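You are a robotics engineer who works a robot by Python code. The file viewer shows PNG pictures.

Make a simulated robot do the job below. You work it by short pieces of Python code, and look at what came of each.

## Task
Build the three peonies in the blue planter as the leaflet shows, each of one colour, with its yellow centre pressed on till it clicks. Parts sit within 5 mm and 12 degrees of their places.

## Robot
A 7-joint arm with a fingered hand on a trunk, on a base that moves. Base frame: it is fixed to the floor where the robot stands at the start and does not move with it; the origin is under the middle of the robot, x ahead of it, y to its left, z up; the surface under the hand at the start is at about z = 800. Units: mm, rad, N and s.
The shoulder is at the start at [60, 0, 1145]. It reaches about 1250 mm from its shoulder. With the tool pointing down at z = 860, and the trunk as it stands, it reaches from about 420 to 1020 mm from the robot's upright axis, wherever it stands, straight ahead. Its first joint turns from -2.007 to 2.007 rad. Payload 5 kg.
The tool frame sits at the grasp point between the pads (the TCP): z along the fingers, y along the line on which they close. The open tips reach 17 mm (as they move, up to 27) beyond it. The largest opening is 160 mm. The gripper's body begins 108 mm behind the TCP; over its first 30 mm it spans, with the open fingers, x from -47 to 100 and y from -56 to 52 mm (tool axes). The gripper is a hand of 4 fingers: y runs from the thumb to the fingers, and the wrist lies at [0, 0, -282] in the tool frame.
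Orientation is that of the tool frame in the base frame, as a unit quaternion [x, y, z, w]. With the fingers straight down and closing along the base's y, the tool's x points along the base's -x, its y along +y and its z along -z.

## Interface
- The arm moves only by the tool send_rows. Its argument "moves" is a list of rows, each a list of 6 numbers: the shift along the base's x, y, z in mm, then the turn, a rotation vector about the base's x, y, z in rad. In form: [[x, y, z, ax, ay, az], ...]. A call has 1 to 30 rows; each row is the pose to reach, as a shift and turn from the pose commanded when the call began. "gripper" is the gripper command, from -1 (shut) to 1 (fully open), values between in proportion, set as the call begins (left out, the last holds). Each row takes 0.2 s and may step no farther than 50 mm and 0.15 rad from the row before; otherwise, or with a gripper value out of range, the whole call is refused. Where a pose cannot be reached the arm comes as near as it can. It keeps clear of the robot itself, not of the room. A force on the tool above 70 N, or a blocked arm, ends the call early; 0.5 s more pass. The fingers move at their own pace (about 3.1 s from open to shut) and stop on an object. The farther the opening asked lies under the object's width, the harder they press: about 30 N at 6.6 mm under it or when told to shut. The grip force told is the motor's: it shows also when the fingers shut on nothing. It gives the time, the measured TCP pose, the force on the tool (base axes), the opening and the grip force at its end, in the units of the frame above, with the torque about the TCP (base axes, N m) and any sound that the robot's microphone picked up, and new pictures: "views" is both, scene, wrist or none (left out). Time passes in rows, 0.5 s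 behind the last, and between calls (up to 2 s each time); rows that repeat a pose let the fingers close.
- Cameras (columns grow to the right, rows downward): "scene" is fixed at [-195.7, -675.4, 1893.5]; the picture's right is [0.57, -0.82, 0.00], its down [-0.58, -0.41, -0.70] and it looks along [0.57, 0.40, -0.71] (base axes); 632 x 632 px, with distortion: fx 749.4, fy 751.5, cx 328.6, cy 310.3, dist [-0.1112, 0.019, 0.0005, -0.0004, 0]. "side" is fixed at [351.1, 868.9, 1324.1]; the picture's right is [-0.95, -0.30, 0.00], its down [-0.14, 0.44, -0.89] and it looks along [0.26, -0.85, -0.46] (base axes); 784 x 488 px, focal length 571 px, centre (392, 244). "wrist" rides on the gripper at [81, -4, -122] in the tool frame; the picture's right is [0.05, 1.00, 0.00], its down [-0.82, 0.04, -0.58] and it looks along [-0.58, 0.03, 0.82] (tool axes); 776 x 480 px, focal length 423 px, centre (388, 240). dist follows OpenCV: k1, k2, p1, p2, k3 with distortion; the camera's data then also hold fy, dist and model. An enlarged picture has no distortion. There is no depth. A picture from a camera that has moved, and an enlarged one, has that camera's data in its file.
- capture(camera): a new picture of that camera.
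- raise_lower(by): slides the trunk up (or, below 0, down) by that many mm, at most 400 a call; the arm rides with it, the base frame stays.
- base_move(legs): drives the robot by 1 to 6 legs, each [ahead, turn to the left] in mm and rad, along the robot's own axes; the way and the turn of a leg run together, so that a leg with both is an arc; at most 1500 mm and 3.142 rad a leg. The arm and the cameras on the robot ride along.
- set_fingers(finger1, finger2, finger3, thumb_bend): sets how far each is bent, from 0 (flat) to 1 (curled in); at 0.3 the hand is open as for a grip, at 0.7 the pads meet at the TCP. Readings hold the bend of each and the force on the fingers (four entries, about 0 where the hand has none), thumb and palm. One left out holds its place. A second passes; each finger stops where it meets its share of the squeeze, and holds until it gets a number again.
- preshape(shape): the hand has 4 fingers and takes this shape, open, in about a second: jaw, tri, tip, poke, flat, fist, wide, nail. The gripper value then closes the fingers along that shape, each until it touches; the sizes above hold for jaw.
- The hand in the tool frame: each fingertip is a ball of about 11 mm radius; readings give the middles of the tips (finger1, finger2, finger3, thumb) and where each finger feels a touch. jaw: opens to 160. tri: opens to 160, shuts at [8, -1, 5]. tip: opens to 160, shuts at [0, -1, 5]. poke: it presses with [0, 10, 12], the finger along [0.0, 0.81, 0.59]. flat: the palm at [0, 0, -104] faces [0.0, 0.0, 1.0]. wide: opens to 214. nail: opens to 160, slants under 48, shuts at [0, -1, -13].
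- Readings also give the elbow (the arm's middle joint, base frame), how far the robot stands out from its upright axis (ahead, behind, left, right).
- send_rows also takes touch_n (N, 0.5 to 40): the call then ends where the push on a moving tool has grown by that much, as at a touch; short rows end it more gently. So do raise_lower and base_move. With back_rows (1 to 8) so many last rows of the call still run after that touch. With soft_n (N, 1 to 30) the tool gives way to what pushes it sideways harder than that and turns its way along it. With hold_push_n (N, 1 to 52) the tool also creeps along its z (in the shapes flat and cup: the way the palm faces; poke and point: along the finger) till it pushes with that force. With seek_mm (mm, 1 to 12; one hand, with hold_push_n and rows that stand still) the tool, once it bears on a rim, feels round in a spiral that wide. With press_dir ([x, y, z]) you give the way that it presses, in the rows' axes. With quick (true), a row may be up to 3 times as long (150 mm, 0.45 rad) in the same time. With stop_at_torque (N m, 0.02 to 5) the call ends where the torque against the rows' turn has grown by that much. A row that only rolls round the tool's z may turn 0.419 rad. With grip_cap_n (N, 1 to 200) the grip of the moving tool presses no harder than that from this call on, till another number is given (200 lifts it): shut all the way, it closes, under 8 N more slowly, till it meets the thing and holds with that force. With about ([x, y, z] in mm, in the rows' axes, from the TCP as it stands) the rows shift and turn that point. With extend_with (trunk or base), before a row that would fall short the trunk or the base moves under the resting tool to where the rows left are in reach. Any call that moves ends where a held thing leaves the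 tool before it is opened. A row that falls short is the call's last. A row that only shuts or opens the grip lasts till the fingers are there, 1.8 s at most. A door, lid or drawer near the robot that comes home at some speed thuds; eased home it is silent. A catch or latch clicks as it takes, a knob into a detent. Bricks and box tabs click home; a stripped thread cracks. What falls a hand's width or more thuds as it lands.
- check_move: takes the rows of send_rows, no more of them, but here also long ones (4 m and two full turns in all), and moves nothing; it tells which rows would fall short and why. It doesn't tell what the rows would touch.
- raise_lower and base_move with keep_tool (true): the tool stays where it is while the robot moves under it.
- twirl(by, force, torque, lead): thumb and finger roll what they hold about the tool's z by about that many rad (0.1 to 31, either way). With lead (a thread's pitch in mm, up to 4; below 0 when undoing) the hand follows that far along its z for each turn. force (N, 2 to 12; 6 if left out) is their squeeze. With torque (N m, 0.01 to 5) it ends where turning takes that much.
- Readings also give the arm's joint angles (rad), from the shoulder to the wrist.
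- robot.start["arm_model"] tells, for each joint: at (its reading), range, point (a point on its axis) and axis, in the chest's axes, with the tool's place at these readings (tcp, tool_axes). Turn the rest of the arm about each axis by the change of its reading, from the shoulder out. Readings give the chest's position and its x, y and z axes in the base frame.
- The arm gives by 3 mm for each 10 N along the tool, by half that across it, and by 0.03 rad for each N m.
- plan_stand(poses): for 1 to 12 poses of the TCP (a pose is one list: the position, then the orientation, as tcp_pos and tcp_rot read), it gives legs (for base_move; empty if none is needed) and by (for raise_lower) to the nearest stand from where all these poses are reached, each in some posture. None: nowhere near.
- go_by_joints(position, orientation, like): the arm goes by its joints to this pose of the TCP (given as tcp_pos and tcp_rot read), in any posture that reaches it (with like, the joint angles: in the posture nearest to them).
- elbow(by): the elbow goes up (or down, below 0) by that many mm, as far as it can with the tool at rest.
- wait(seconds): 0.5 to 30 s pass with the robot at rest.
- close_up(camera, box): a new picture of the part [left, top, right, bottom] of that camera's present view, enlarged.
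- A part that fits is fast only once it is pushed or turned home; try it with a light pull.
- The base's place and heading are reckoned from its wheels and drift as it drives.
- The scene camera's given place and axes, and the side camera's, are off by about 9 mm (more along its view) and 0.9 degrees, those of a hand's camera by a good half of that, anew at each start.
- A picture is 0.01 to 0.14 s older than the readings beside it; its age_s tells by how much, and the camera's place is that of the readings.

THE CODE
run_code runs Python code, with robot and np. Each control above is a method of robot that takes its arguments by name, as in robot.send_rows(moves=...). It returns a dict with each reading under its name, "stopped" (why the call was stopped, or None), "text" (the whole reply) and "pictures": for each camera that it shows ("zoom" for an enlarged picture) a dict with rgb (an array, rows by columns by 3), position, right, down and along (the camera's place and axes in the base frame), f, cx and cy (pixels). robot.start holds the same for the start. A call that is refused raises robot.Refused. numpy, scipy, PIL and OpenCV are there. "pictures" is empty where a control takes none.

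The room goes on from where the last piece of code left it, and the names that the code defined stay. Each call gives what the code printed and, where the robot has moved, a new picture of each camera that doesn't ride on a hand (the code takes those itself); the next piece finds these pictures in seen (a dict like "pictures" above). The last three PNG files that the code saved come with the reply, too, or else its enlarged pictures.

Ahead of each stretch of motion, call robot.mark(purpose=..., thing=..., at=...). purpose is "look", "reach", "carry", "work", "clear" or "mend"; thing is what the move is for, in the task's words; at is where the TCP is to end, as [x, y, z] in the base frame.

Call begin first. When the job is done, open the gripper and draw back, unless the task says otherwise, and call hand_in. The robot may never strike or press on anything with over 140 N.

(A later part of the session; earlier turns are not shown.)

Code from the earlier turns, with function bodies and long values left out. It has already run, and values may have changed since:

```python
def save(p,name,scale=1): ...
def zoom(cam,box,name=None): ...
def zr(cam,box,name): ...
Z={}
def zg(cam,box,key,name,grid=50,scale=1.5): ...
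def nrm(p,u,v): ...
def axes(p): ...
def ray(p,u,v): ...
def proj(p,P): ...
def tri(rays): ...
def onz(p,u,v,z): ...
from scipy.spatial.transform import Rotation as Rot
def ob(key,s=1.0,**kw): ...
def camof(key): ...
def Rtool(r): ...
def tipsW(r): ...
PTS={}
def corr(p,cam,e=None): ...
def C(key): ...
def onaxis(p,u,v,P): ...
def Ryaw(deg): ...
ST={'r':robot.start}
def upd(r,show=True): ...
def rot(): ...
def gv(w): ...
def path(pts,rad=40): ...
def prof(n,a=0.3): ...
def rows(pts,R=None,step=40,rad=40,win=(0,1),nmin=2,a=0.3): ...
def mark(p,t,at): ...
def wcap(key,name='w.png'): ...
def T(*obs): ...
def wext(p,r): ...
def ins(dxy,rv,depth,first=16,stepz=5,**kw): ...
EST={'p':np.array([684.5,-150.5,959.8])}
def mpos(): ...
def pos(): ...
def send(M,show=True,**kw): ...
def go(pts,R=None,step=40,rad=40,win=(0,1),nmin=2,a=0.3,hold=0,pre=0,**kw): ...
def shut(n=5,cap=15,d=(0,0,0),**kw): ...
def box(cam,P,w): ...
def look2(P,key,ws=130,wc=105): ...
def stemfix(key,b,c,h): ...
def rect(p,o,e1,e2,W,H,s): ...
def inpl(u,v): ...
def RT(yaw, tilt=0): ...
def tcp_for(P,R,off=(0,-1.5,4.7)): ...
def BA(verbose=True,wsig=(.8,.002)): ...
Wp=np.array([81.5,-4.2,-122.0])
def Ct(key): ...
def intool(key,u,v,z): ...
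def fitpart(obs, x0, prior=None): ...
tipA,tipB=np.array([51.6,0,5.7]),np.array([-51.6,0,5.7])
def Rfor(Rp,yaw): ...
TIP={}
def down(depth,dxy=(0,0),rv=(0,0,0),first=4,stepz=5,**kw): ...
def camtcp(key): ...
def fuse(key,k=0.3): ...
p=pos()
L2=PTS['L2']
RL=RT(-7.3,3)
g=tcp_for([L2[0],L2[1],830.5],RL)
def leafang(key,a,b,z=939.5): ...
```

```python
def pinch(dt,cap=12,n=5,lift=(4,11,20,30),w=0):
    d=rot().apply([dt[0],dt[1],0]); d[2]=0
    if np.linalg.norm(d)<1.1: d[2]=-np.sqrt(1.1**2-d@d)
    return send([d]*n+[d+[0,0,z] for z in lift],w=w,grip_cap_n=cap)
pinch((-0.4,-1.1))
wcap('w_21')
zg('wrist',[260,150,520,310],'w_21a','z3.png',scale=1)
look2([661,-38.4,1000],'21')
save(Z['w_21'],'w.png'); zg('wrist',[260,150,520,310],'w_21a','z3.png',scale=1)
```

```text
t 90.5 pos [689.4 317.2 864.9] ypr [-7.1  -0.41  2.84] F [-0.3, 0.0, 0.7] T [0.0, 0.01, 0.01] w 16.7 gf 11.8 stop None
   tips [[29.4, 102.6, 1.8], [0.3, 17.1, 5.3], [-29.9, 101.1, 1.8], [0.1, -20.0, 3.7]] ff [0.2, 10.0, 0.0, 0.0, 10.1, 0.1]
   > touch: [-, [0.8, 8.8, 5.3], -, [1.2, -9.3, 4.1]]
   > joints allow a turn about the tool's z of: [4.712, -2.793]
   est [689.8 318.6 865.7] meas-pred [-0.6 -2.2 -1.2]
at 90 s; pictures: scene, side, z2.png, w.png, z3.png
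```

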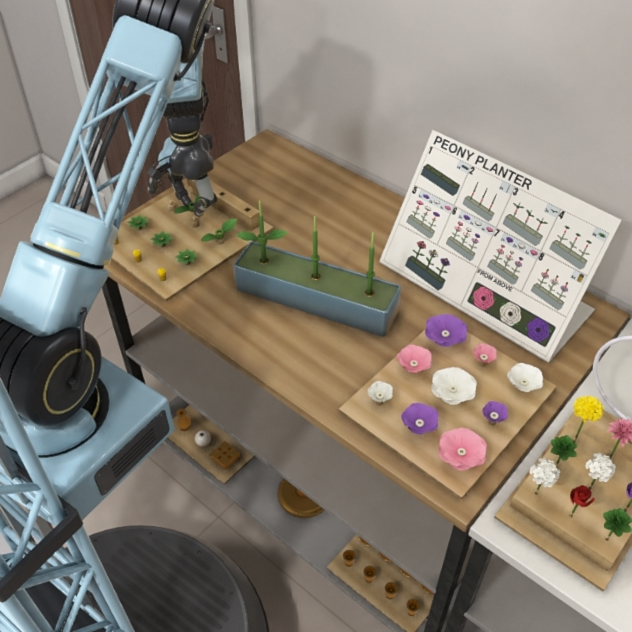

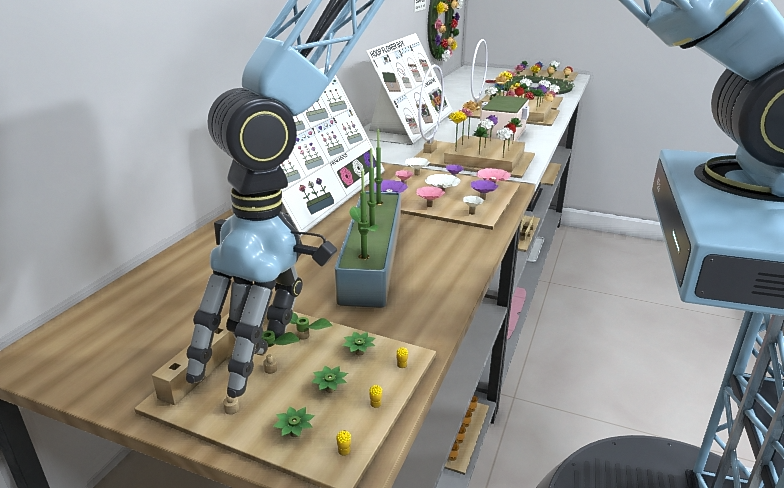

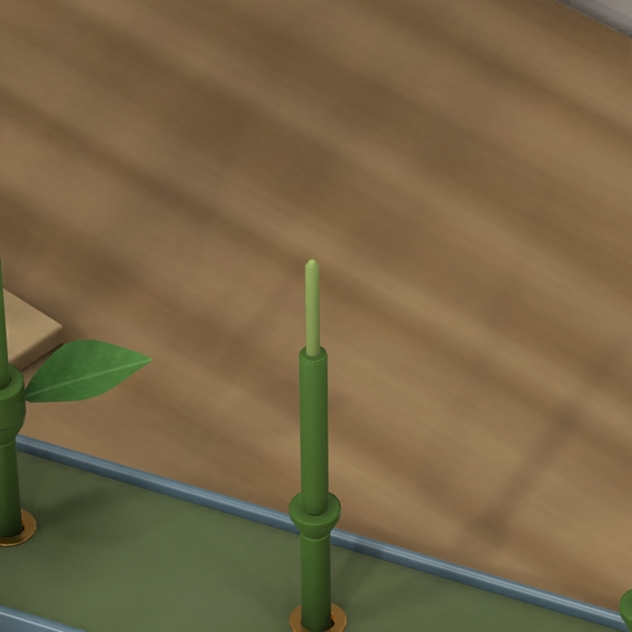

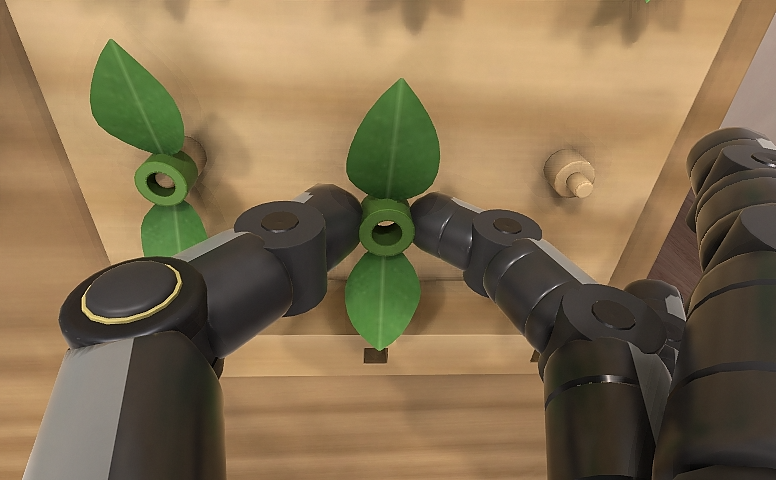

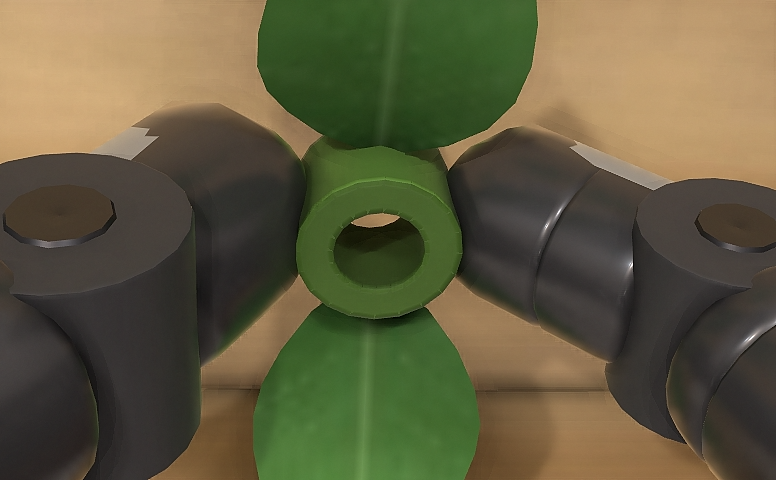

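```python
TIP[2]=T(('si_17',447,28),('sc_21',312,259.5))[0]; print(TIP[2])
x0=np.r_[0,0,0,(Rot.from_euler('x',180,degrees=True)).as_rotvec()]
P,Rp,f,sd=fitpart([(Ct('w_21'),tipA,402,78,.7),(Ct('w_21'),tipB,380,350,.7),(Ct('w_21a'),[0,0,0],379.5,250,2),(Ct('w_21a'),[0,0,-14],375,190,4)],x0)
print(P,Rp.apply([0,0,1]),Rp.apply([1,0,0]),f,(rot()*Rp).apply([0,0,1]))
P=intool('w_21a',379.5,250,-1.4); print(P)
ang=np.degrees(np.arctan2(*Rp.apply([1,0,0])[1::-1])); print(ang)
Rg=RT(-103+ang,3)
print(np.degrees(np.arctan2(*(Rg*Rp).apply([1,0,0])[1::-1])))
g=np.array([TIP[2][0],TIP[2][1],TIP[2][2]+8+14])-Rg.apply(P); print(g)
p=pos(); mark('carry','leaves',[g[0],g[1],933])
go([[p[0],p[1]-20,1000],[g[0]+15,g[1]+220,g[2]+20],[g[0],g[1],g[2]+20],g],R=Rg,step=36,rad=70,win=(0.08,0.92))
wcap('w_22',None)
zg('wrist',[260,130,520,290],'w_22a','z3.png',scale=1)
look2(TIP[2]+[0,0,12],'22')
```

```text
[ 660.5  -37.8 1022.1]
[-0.09952871  0.53800612 -2.89406912] [ 0.00877781  0.05354707 -0.99852675] [0.99987583 0.01259885 0.0094653 ] [-0.2  0.2 -0.2  0.4  0.5 -0.1 -0.3 -1. ] [-0.00917042  0.00460012  0.99994737]
[-1.14151295  0.48161106 -1.4       ]
0.7219126305560034
76.9726074825681
[ 660.34439458  -36.59790088 1042.67671308]
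t 95.1 pos [ 659.7  -37.  1043.7] ypr [-102.45   -2.92   -0.89] F [-0.4, -0.8, -0.3] T [-0.01, 0.0, 0.01] w 16.7 gf 11.9 stop None
   tips [[30.1, 98.0, 4.1], [0.3, 17.1, 5.3], [-29.5, 93.4, 3.6], [0.2, -19.1, 2.8]] ff [0.1, 10.0, 0.0, 0.0, 10.0, 0.1]
   > touch: [-, [-0.2, 9.0, 5.5], -, [-0.1, -9.4, 3.4]]
   > joints allow a turn about the tool's z of: [3.84, -4.014]
   est [ 660.   -36.8 1043.3] meas-pred [-0.6 -0.4  1. ]
at 95 s; pictures: scene, side, z3.png, z1.png, z2.png
```

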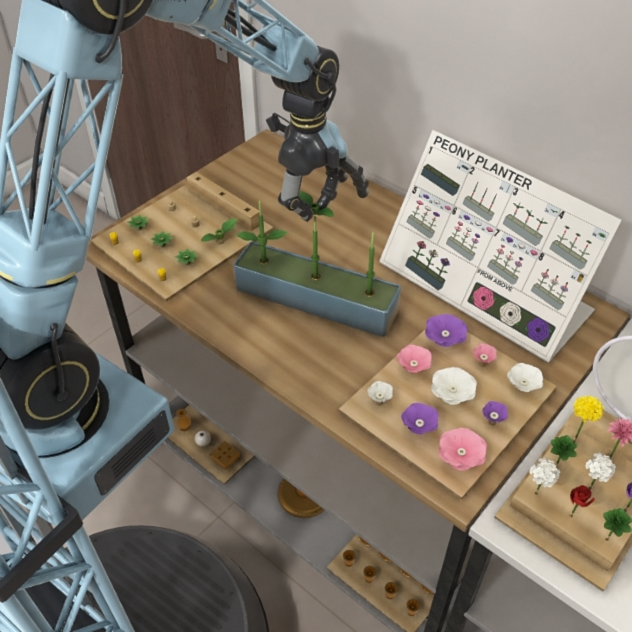

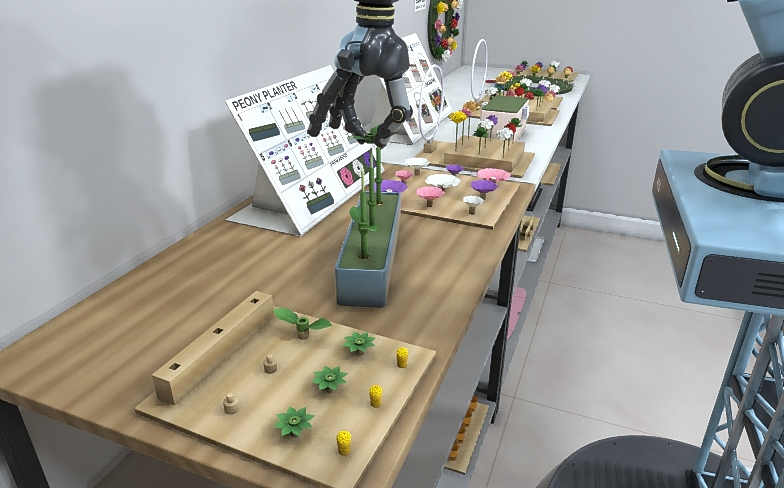

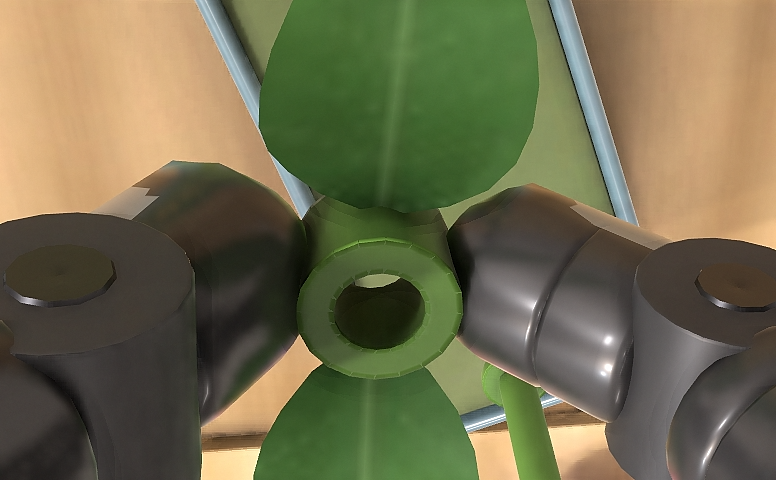

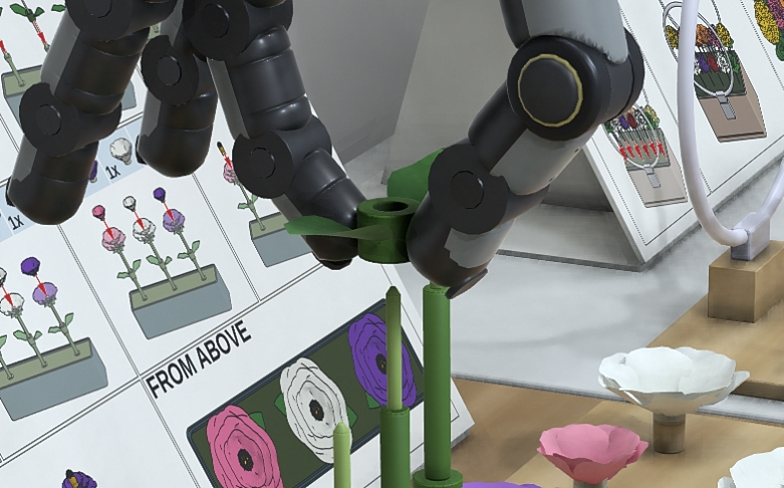

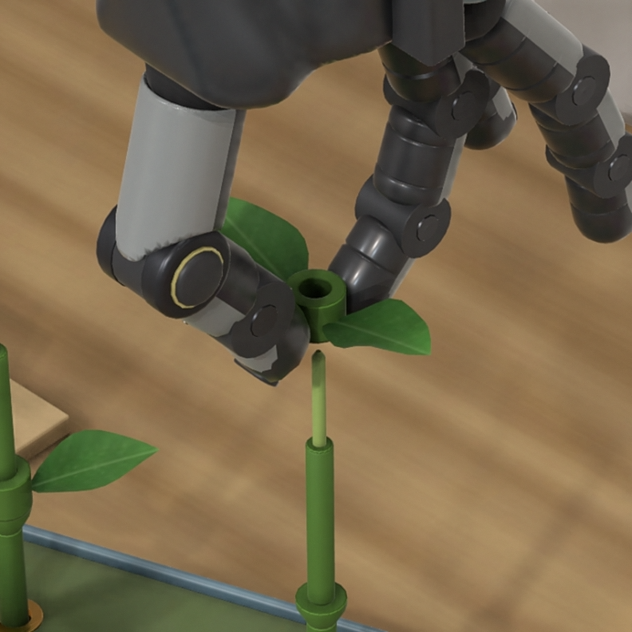

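```python
hub=T(('si_22',390.5,206),('sc_22',315.5,288)); tip=T(('si_22',393,286),('sc_22',318.5,350)); print(hub,tip)
dxy=(tip[0]-hub[0])[:2]; print(dxy); assert np.abs(dxy).max()<3
down(hub[0][2]-934+6,dxy=dxy,touch_n=3)
wcap('w_23')
look2([661,-38,950],'23',ws=150)
```

```text
(array([ 660.4,  -37.1, 1046.1]), array([0.16, 0.16])) (array([ 660.4,  -38. , 1022.3]), array([0.05, 0.05]))
[ 0.  -0.9]
t 100.5 pos [660.7 -37.1 929.5] ypr [-102.52   -2.93   -0.73] F [0.0, -0.2, 1.0] T [0.01, -0.05, 0.02] w 16.7 gf 11.7 stop stopped in row 24: the force on the tool changed by as much as was asked; the commanded pose now lies on the row's line, as far along as the tool got
   tips [[30.1, 98.0, 4.1], [0.3, 17.1, 5.3], [-29.5, 93.4, 3.6], [0.2, -19.1, 2.8]] ff [0.0, 10.9, 0.0, 0.0, 10.8, 0.0]
   > touch: [-, [0.5, 9.5, 4.9], -, [0.4, -8.7, 4.1]]
   > joints allow a turn about the tool's z of: [3.84, -4.014]
   > stopped in row 24: the force on the tool changed by as much as was asked; the commanded pose now lies on the row's line, as far along as the tool got
   est [660.2 -37.5 929.5] meas-pred [0.7 0.6 4.3]
went [   0.3   -0.7 -113.8]
at 100 s; pictures: scene, side, w.png, z1.png, z2.png
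```

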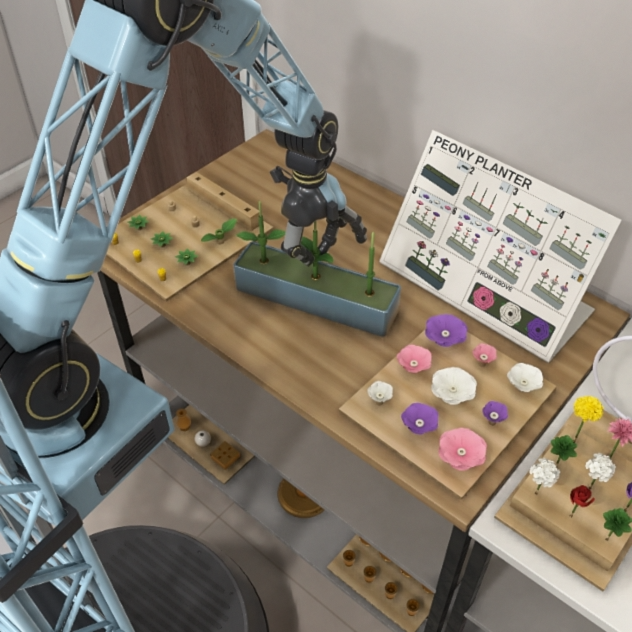

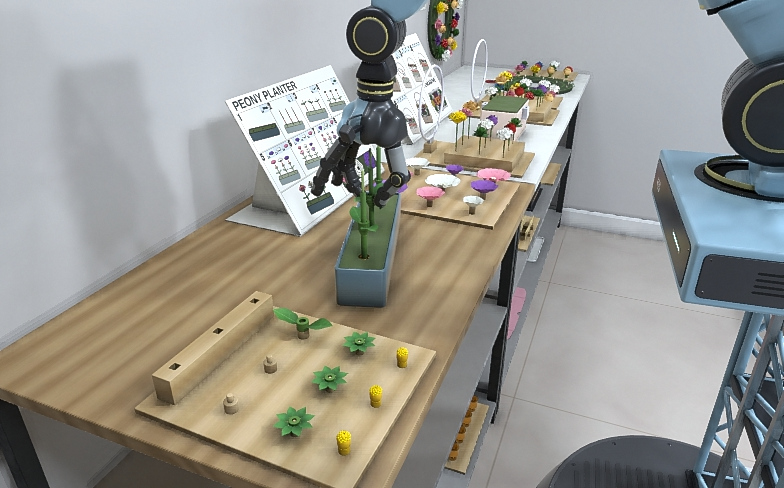

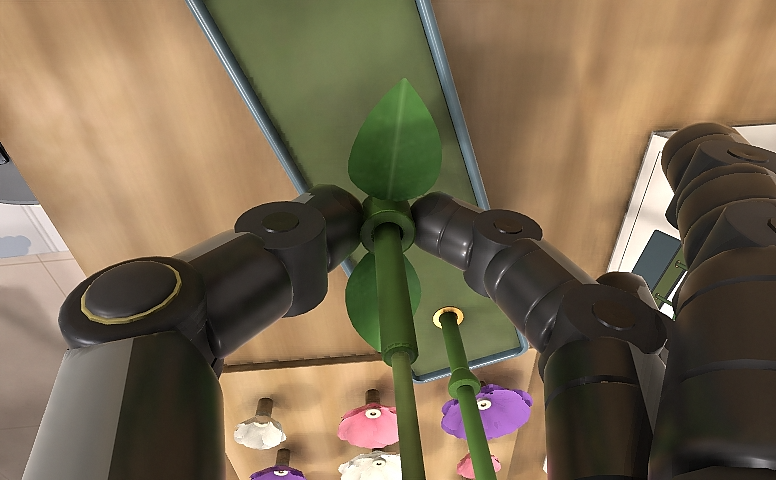

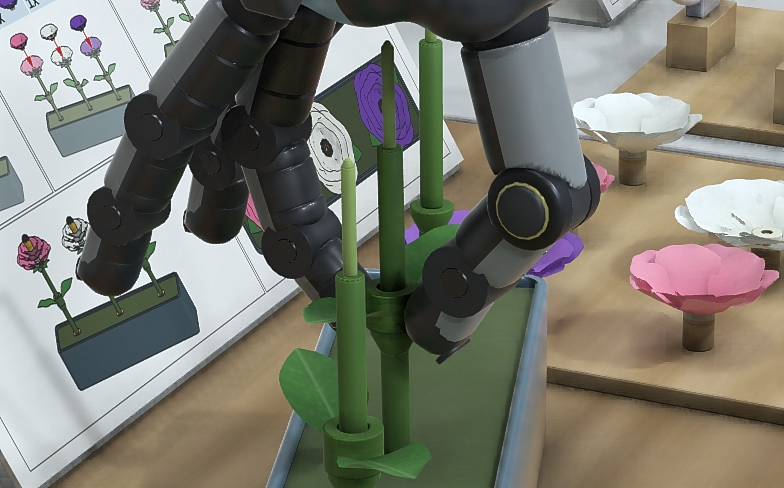

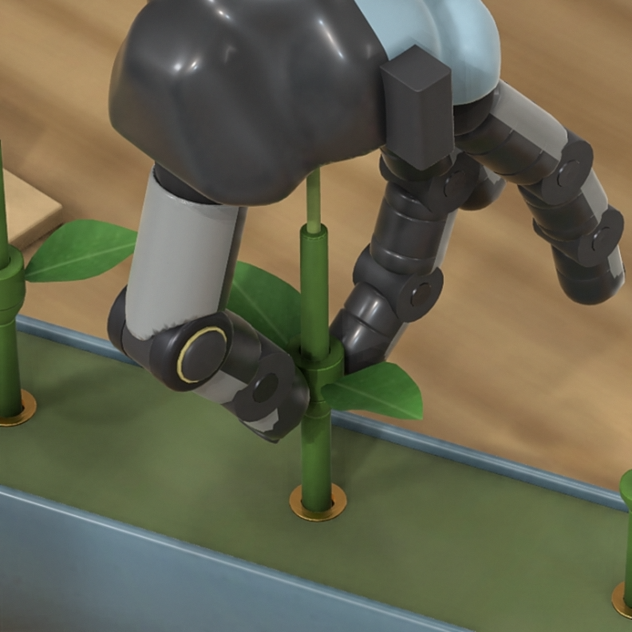

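```python
p=pos()
mark('clear','leaves',[p[0],p[1],1056])
go([[p[0]+0.5,p[1],1056]],R=RT(-98,3),pre=1,w=36,step=32,win=(0.3,1))
L3=PTS['L3']; RL=RT(-7.3,3)
g=tcp_for([L3[0],L3[1],830.8],RL,off=(0,-1.0,4.7))
mark('reach','leaves',g)
go([[g[0],g[1],1058],g],R=RL,step=36,rad=75,win=(0,0.7))
wcap('w_24',None); fuse('w_24')
look2([661,-38,950],'24',ws=150)
zg('wrist',[260,150,520,310],'w_24a','z3.png',scale=1)
```

```text
t 103.3 pos [ 661.7  -37.5 1058. ] ypr [-97.87  -3.15  -0.3 ] F [-0.6, -0.1, -0.2] T [0.03, 0.0, 0.02] w 37.2 gf 0.0 stop None
   tips [[30.1, 121.9, -11.8], [-0.4, 28.7, 6.4], [-30.0, 124.5, -15.5], [0.3, -30.9, 3.9]] ff [0.1, 0.0, 0.0, 0.1, 0.0, 0.1]
   > joints allow a turn about the tool's z of: [3.84, -4.014]
   est [ 661.3  -37.5 1057.2] meas-pred [1. 0. 2.]
t 108.0 pos [679.4 235.3 835.1] ypr [-7.33 -0.3   2.97] F [0.2, 0.3, 0.0] T [0.05, 0.04, -0.01] w 37.2 gf 0.0 stop None
   tips [[30.1, 121.9, -11.8], [-0.4, 28.7, 6.4], [-30.0, 124.5, -15.5], [0.3, -30.9, 3.9]] ff [0.0, 0.0, 0.0, 0.1, 0.0, 0.0]
   > joints allow a turn about the tool's z of: [4.887, -2.793]
   est [679.3 235.2 835.3] meas-pred [ 0.3  0.2 -0.4]
   fused [679.4 235.3 835.3] cam [679.8 235.4 835.3]
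at 108 s; pictures: scene, side, z1.png, z2.png, z3.png
```

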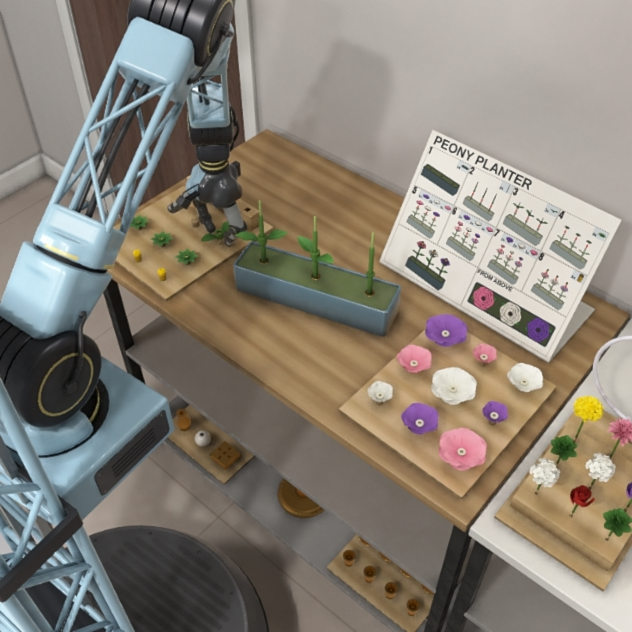

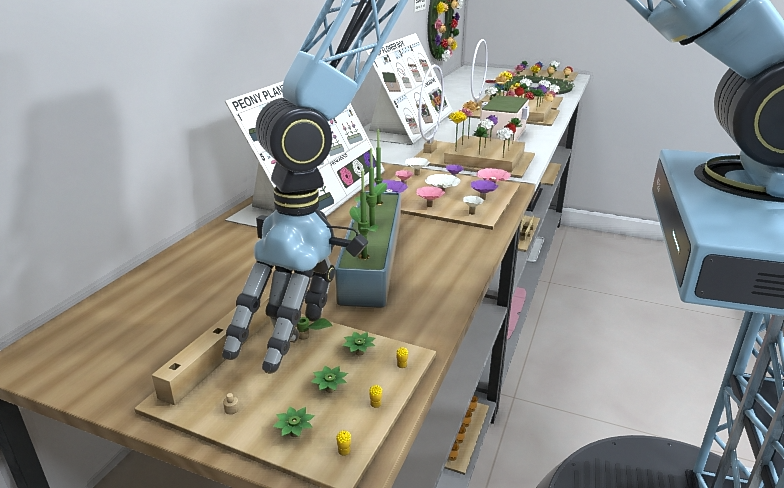

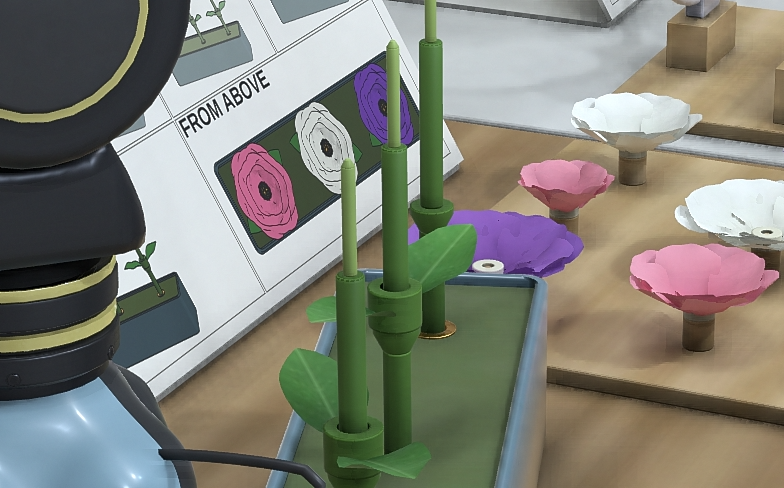

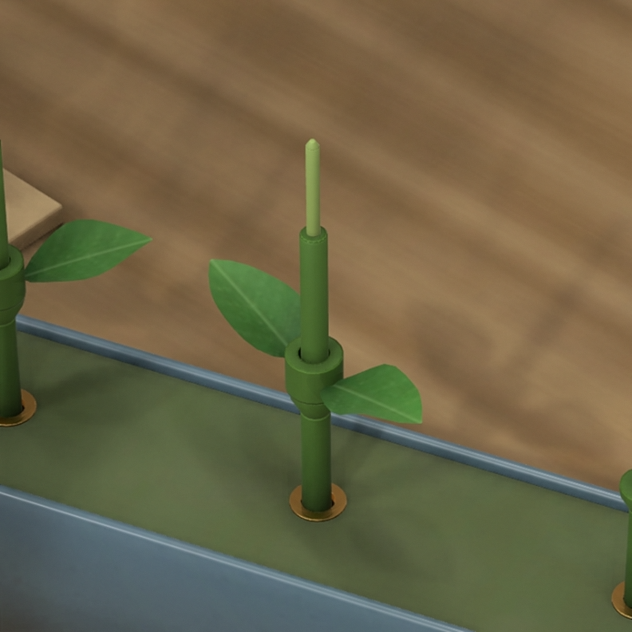

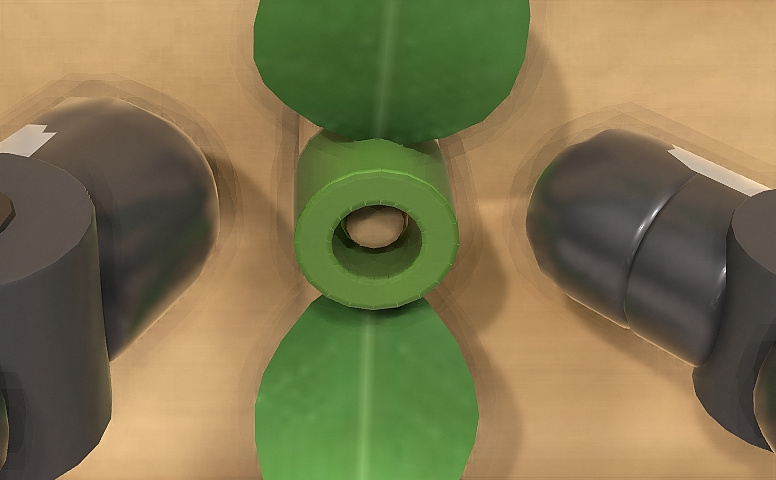

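```python
print(leafang('sc_24',(211,260),(422,423)))
TIP[3]=T(('si_h6',410,84),('sc_h6',288.5,195))[0]; print(TIP[3])
d=np.array([0,0,-1.1])
send([d]*5+[[0,0,3],[0,0,10],[0,0,20]],w=0,grip_cap_n=12)
assert 12<ST['r']['gripper_width']<20
P=np.array([-0.4,0.3,-2.5]); Rg=RT(-52.5,3)
g=np.array([TIP[3][0],TIP[3][1],TIP[3][2]+8+14])-Rg.apply(P); print(g)
p=pos(); mark('carry','leaves',[g[0],g[1],931])
go([[p[0],p[1],g[2]+22],[g[0],g[1],g[2]+22],g],R=Rg,step=36,rad=70,win=(0.1,0.9))
wcap('w_25',None)
zg('wrist',[260,130,520,290],'w_25a','z3.png',scale=1)
look2(TIP[3]+[0,0,12],'25')
```

```text
(np.float64(-103.5), np.float64(103.7), array([661.1, -37.6, 939.5]))
[ 684.3 -150.1 1022.3]
t 110.1 pos [677.8 233.7 855.9] ypr [-7.33 -0.42  2.96] F [0.1, 0.2, 0.3] T [0.01, 0.02, -0.03] w 15.1 gf 11.8 stop None
   tips [[29.9, 104.4, 1.4], [-0.2, 16.2, 6.0], [-29.9, 107.1, -2.3], [-0.7, -20.3, 3.7]] ff [0.0, 10.8, 0.1, 0.0, 10.7, 0.0]
   > touch: [-, [1.0, 8.2, 6.1], -, [1.2, -10.0, 4.7]]
   > joints allow a turn about the tool's z of: [4.887, -2.793]
   est [678.9 234.7 855.5] meas-pred [-1.6 -1.6  0.6]
[ 683.92261787 -149.88538653 1041.78772538]
t 114.9 pos [ 684.1 -148.6 1042.1] ypr [-52.33  -2.04   1.55] F [1.2, -0.1, -0.5] T [-0.01, 0.03, -0.03] w 15.2 gf 12.2 stop None
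   tips [[30.3, 102.4, 2.1], [-0.2, 16.2, 6.0], [-29.6, 97.5, 3.6], [-0.7, -20.3, 3.7]] ff [0.1, 10.5, 0.1, 0.0, 10.6, 0.0]
   > touch: [-, [0.8, 9.3, 5.6], -, [0.4, -10.0, 3.9]]
   > joints allow a turn about the tool's z of: [4.712, -2.967]
   est [ 684.  -149.1 1042. ] meas-pred [0.2 1.3 0.3]
at 115 s; pictures: scene, side, z3.png, z1.png, z2.png
```

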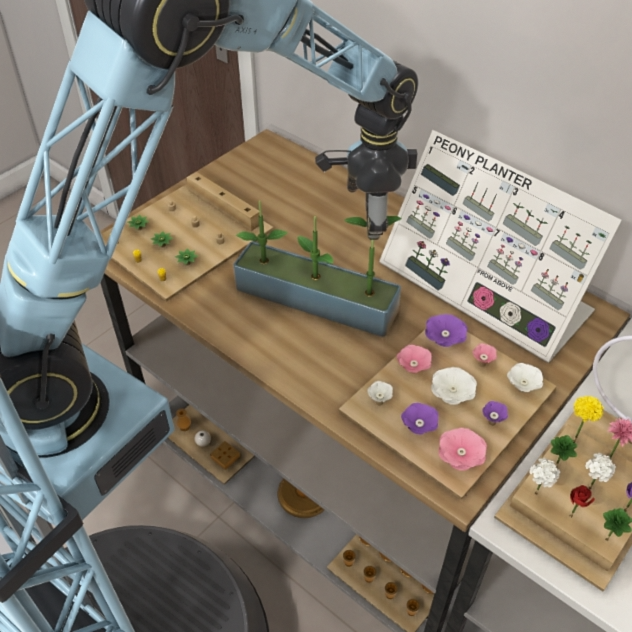

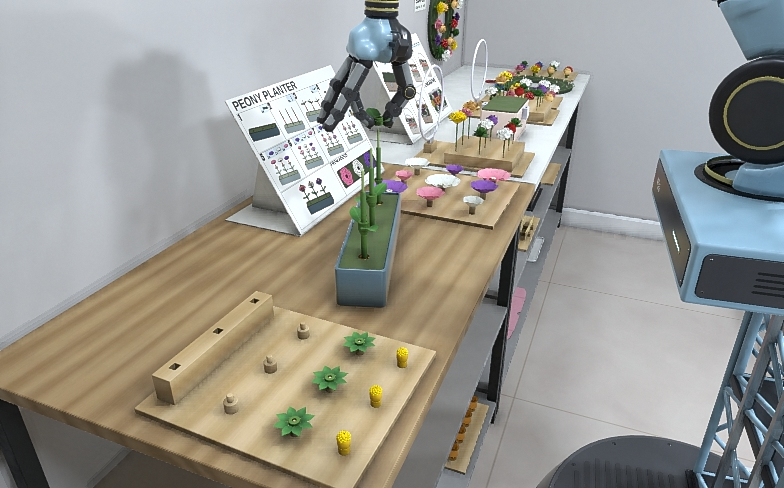

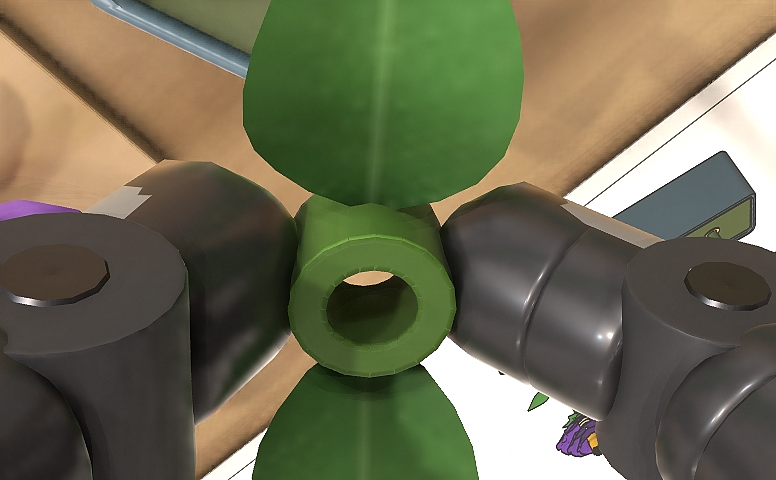

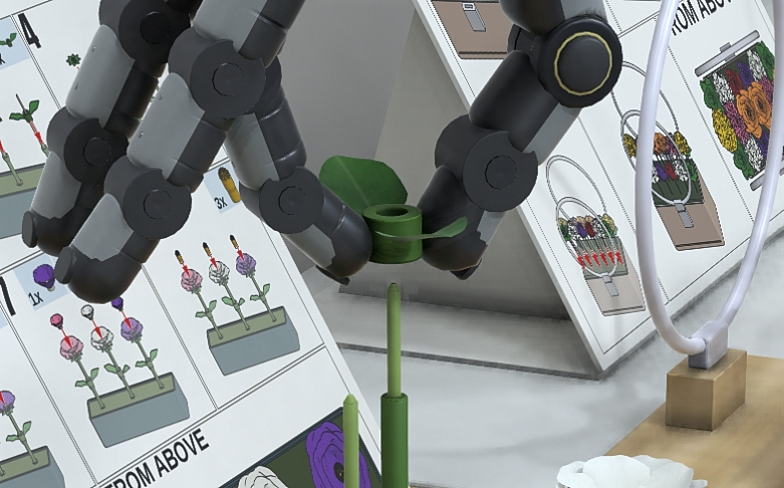

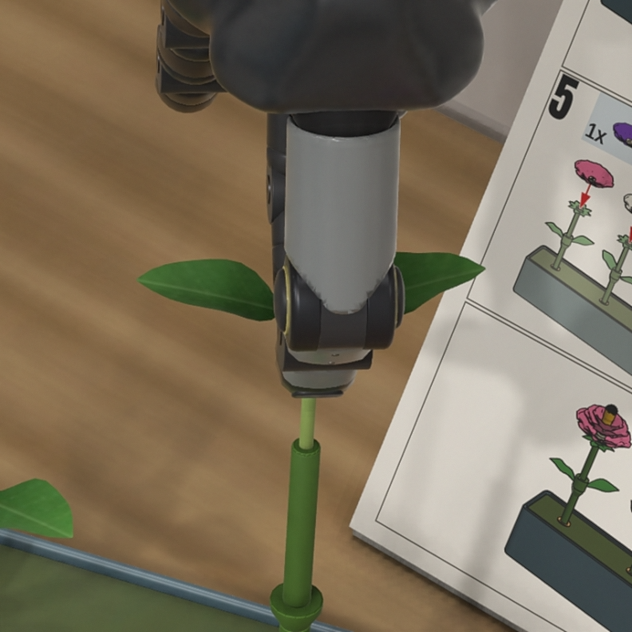

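```python
P,Rw,f,sd=fitpart([(C('sc_25'),tipA,138,281,1),(C('sc_25'),tipB,485,267,1),(C('si_25'),[0,0,0],393,211,1)],np.r_[684,-150,1044,0,0,np.radians(127)],prior=lambda x:Rot.from_rotvec(x[3:]).apply([0,0,1])[:2]/0.01)
print(P,f,np.degrees(Rw.as_rotvec()),proj(C('si_25'),TIP[3]))
print(pos()+rot().apply(intool('w_25a',372,306,-2.5)))
dxy=(TIP[3]-P)[:2]; print(dxy); assert np.abs(dxy).max()<3
down(P[2]-934+6,dxy=dxy,touch_n=3)
wcap('w_26')
look2([684,-150,950],'26',ws=150)
```

```text
[ 683.58307434 -148.72377417 1045.98983709] [-0.2  0.3 -0.1  0.3 -0.5 -0.6  0.1  0. ] [  0.0500196    0.03707396 129.12632028] [392.15095975 283.0431949 ]
[ 683.55848196 -149.39365767 1044.45326836]
[ 0.71692566 -1.37622583]
t 120.3 pos [ 685.8 -151.   929. ] ypr [-52.33  -2.04   1.55] F [0.3, -0.3, 1.9] T [0.0, -0.01, 0.0] w 15.3 gf 12.4 stop stopped in row 24: the force on the tool changed by as much as was asked; the commanded pose now lies on the row's line, as far along as the tool got
   tips [[30.3, 102.4, 2.1], [-0.2, 16.2, 6.0], [-29.6, 97.5, 3.6], [-0.7, -20.3, 3.7]] ff [0.0, 11.6, 0.1, 0.0, 11.5, 0.0]
   > touch: [-, [0.9, 9.0, 5.5], -, [0.9, -10.6, 3.8]]
   > joints allow a turn about the tool's z of: [4.712, -2.967]
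   > stopped in row 24: the force on the tool changed by as much as was asked; the commanded pose now lies on the row's line, as far along as the tool got
   est [ 685.1 -150.7  929. ] meas-pred [ 1.1 -0.5  5. ]
went [   1.1   -1.6 -113. ]
at 120 s; pictures: scene, side, w.png, z1.png, z2.png
```

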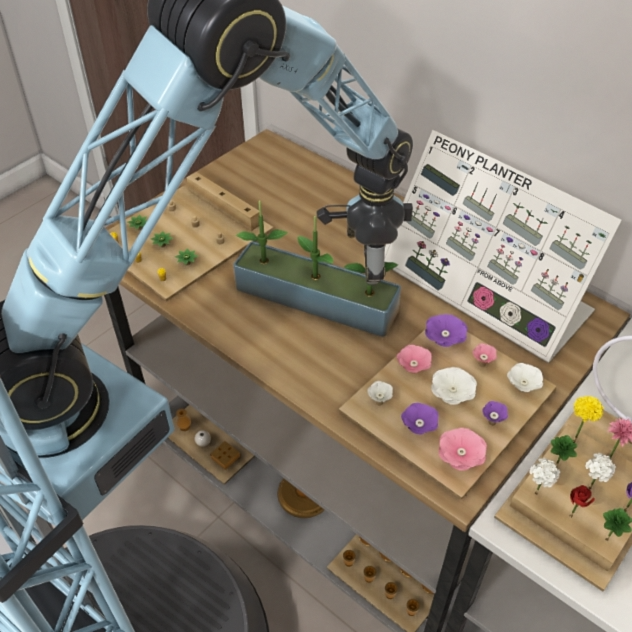

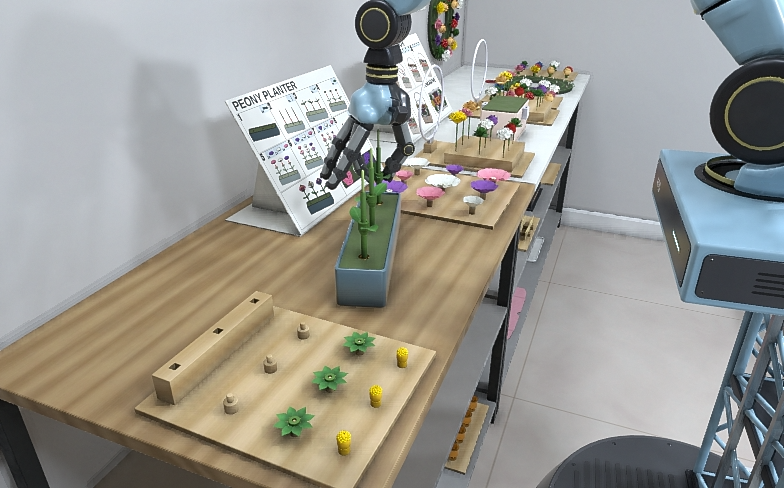

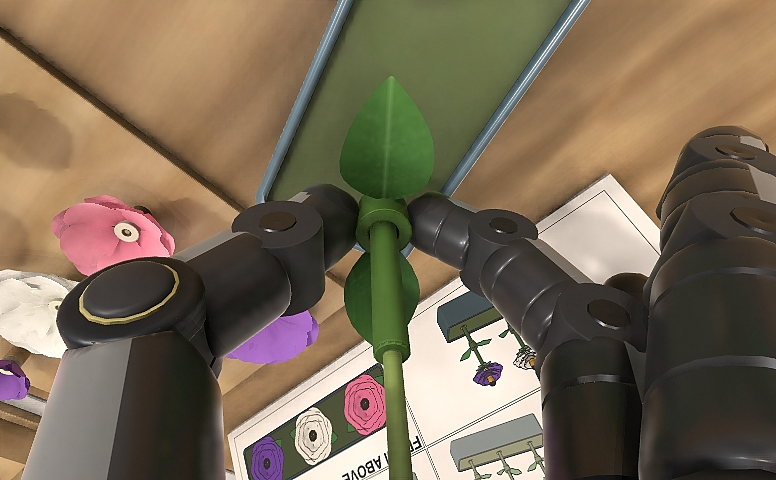

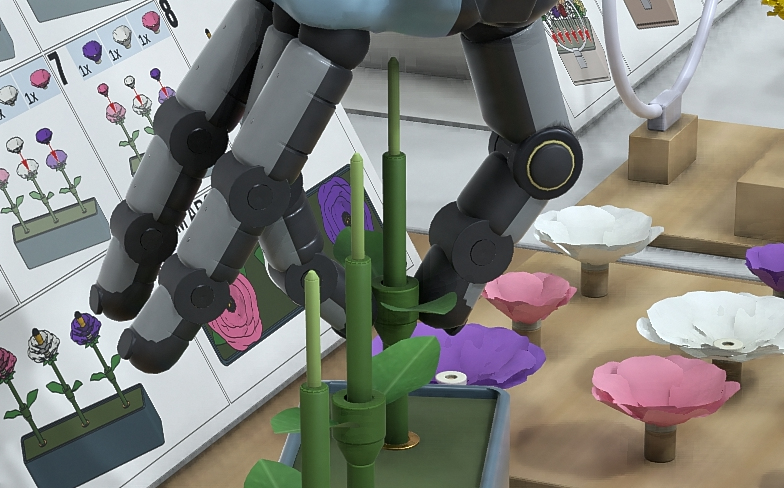

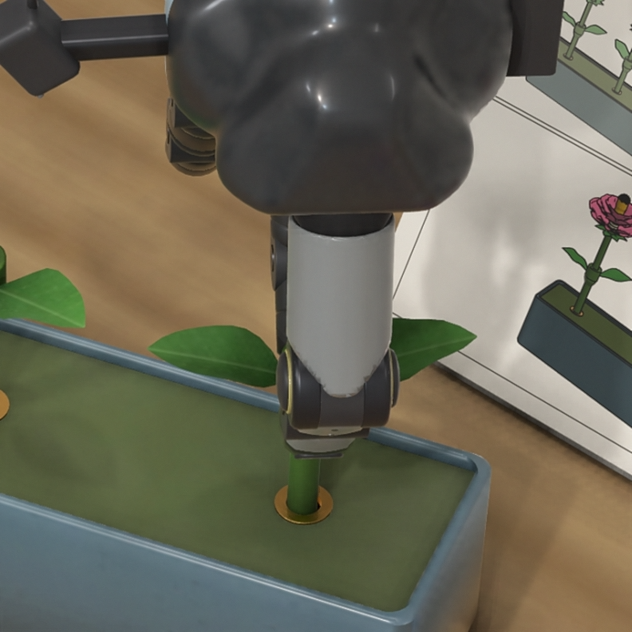

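```python
p=pos()
mark('clear','leaves',[p[0],p[1],1056])
go([[p[0],p[1],1056]],R=RT(-57,2),pre=1,w=58,step=32,win=(0.3,1))
K=PTS['K3']; RK=RT(-74.9,2)
g=tcp_for([K[0],K[1],827.6],RK,off=(0,-1.3,4.9))
mark('reach','sepal',g)
go([[g[0],g[1]-20,1058],[g[0],g[1],930],g],R=RK,step=38,rad=70,win=(0,0.7))
wcap('w_27',None); fuse('w_27')
look2(K,'27')
zg('wrist',[240,130,540,315],'w_27a','z3.png',scale=1)
print(proj(C('w_27a'),K))
```

```text
t 123.4 pos [ 683.4 -151.3 1057.3] ypr [-56.95  -2.04   1.11] F [-0.5, -0.4, -0.2] T [0.0, 0.01, 0.0] w 58.5 gf 0.1 stop None
   tips [[30.0, 125.5, -14.9], [-0.1, 38.9, 6.3], [-29.7, 123.1, -12.2], [-0.2, -41.2, 3.6]] ff [0.0, 0.1, 0.0, 0.1, 0.0, 0.1]
   > joints allow a turn about the tool's z of: [4.712, -3.142]
   est [ 684.1 -151.  1056.8] meas-pred [-1.7 -0.6  1.3]
t 128.1 pos [584.8 246.2 832.3] ypr [-74.71  -1.93   0.83] F [0.5, -0.3, 0.1] T [0.01, 0.02, 0.03] w 58.5 gf 0.0 stop None
   tips [[30.0, 125.5, -14.9], [-0.1, 38.9, 6.3], [-29.7, 123.1, -12.2], [-0.2, -41.2, 3.6]] ff [0.1, 0.0, 0.0, 0.1, 0.1, 0.0]
   > joints allow a turn about the tool's z of: [3.84, -4.189]
   est [585.2 246.5 832.4] meas-pred [-1.  -0.8 -0.2]
   fused [585.  246.4 832.6] cam [584.6 246.1 832.9]
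[381.72575022 240.94767842]
at 128 s; pictures: scene, side, z1.png, z2.png, z3.png
```

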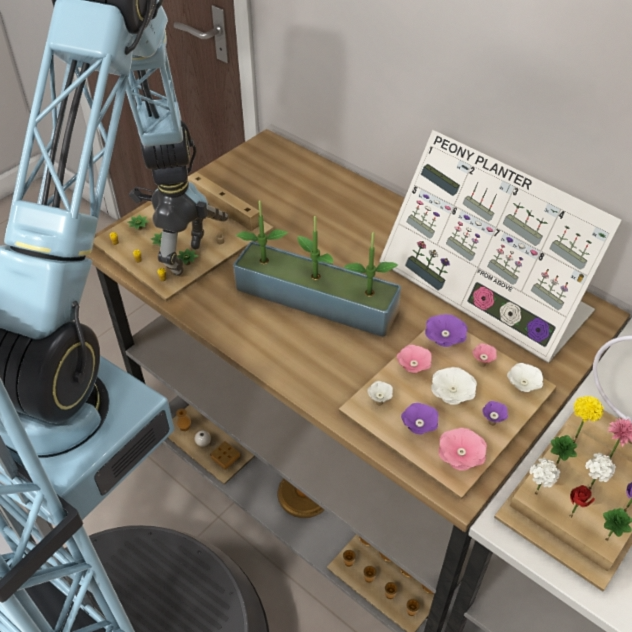

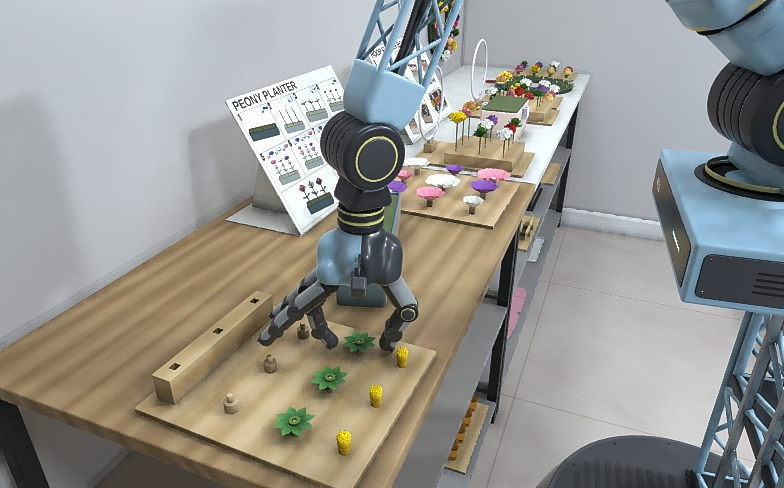

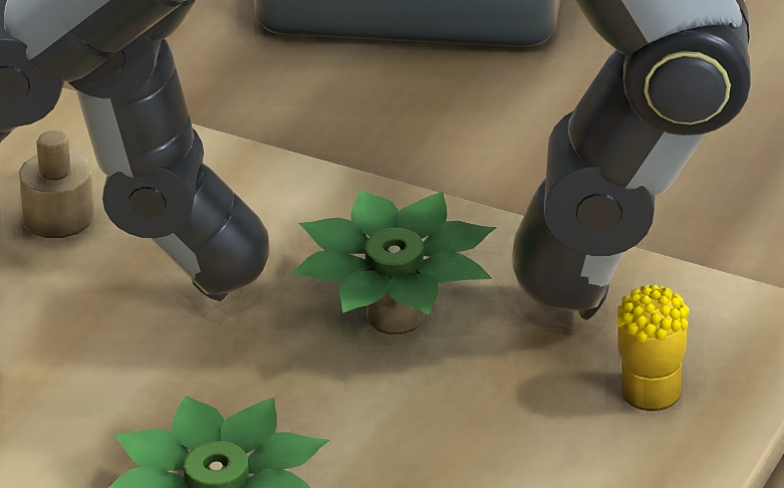

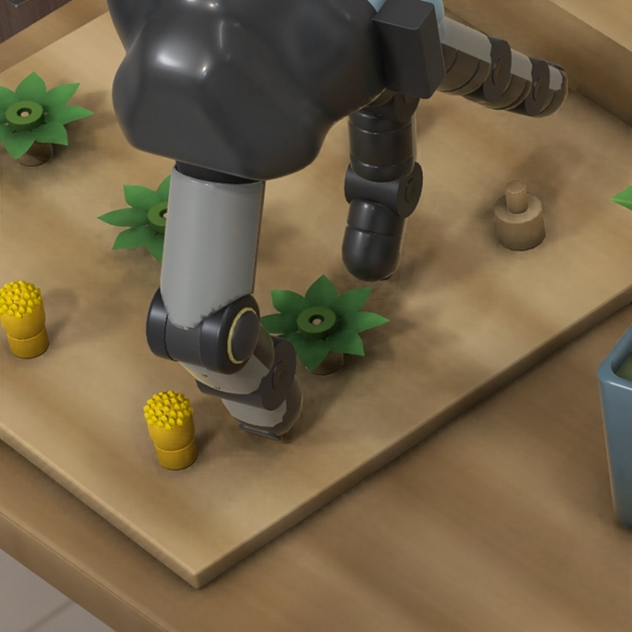

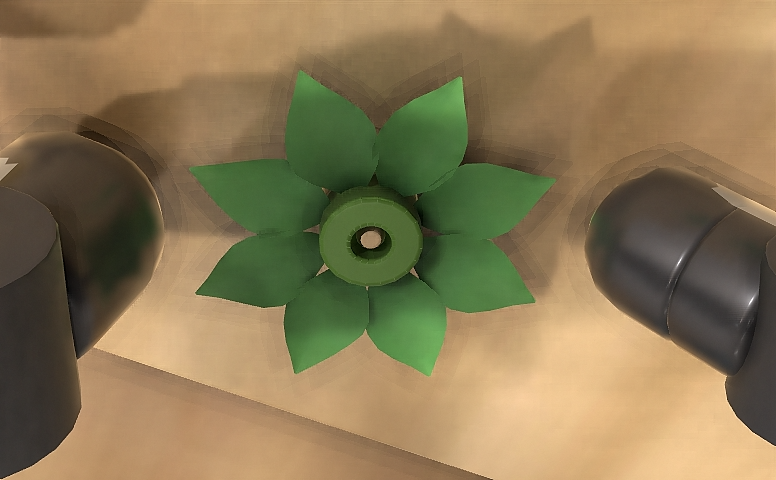

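```python
def fitstar(key,tips,hub,dz=-1.2,a0=None):
    c=Ct(key); obs=[]
    Q=np.array([onz(c,u,v,3) for u,v in tips]); cen=Q.mean(0)
    a=np.degrees(np.arctan2(-(Q-cen)[:,1],(Q-cen)[:,0])); k=np.round((a-22.5)/45)*45+22.5
    for (u,v),kk in zip(tips,k): obs.append((c,[25.7*np.cos(np.radians(kk)),25.7*np.sin(np.radians(kk)),dz],u,v,1.5))
    obs.append((c,[0,0,0],*hub,1.5))
    P,Rp,f,sd=fitpart(obs,np.r_[0,0,2,np.pi,0,0])
    print('P',P.round(1),'axis',Rp.apply([0,0,1]).round(3),'x',Rp.apply([1,0,0]).round(3),'world axis',(rot()*Rp).apply([0,0,1]).round(3),f,sd.round(3)); return P,Rp
fitstar('w_27a',[(189,167),(301,70),(463,76),(556,179),(535,303),(432,376),(295,374),(195,294)],(370,242))
pinch((0,-0.4),cap=9,n=5,lift=(4,11,20,30))
wcap('w_28',None)
look2(K+[0,0,30],'28')
zg('wrist',[240,130,540,315],'w_28a','z3.png',scale=1)
```

```text
P [ 0.6 -0.8  2. ] axis [ 0.008  0.035 -0.999] x [1.    0.006 0.009] world axis [-0.002  0.003  1.   ] [ 0.3  0.2 -0.3 -0.2 -0.9 -0.1  0.6  0.2  0.7 -0.7 -1.7  0.4  0.1 -0.   0.2 -0.3  1.   0.5] [0.282 0.071 0.466 0.009 0.006 0.015]
t 130.4 pos [586.4 244.5 861.4] ypr [-74.71  -2.     0.92] F [-0.1, -0.5, -0.5] T [-0.02, -0.04, -0.03] w 40.9 gf 9.0 stop None
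   tips [[30.3, 99.4, 2.7], [0.3, 32.0, 6.4], [-29.8, 102.5, 2.5], [0.3, -32.0, 4.1]] ff [0.0, 8.1, 0.0, 0.0, 8.1, 0.0]
   > touch: [-, [0.5, 23.8, 4.0], -, [0.1, -22.1, 1.9]]
   > joints allow a turn about the tool's z of: [3.84, -4.189]
   est [585.3 245.7 861.5] meas-pred [ 1.7 -1.8 -0.1]
at 130 s; pictures: scene, side, z1.png, z2.png, z3.png
```

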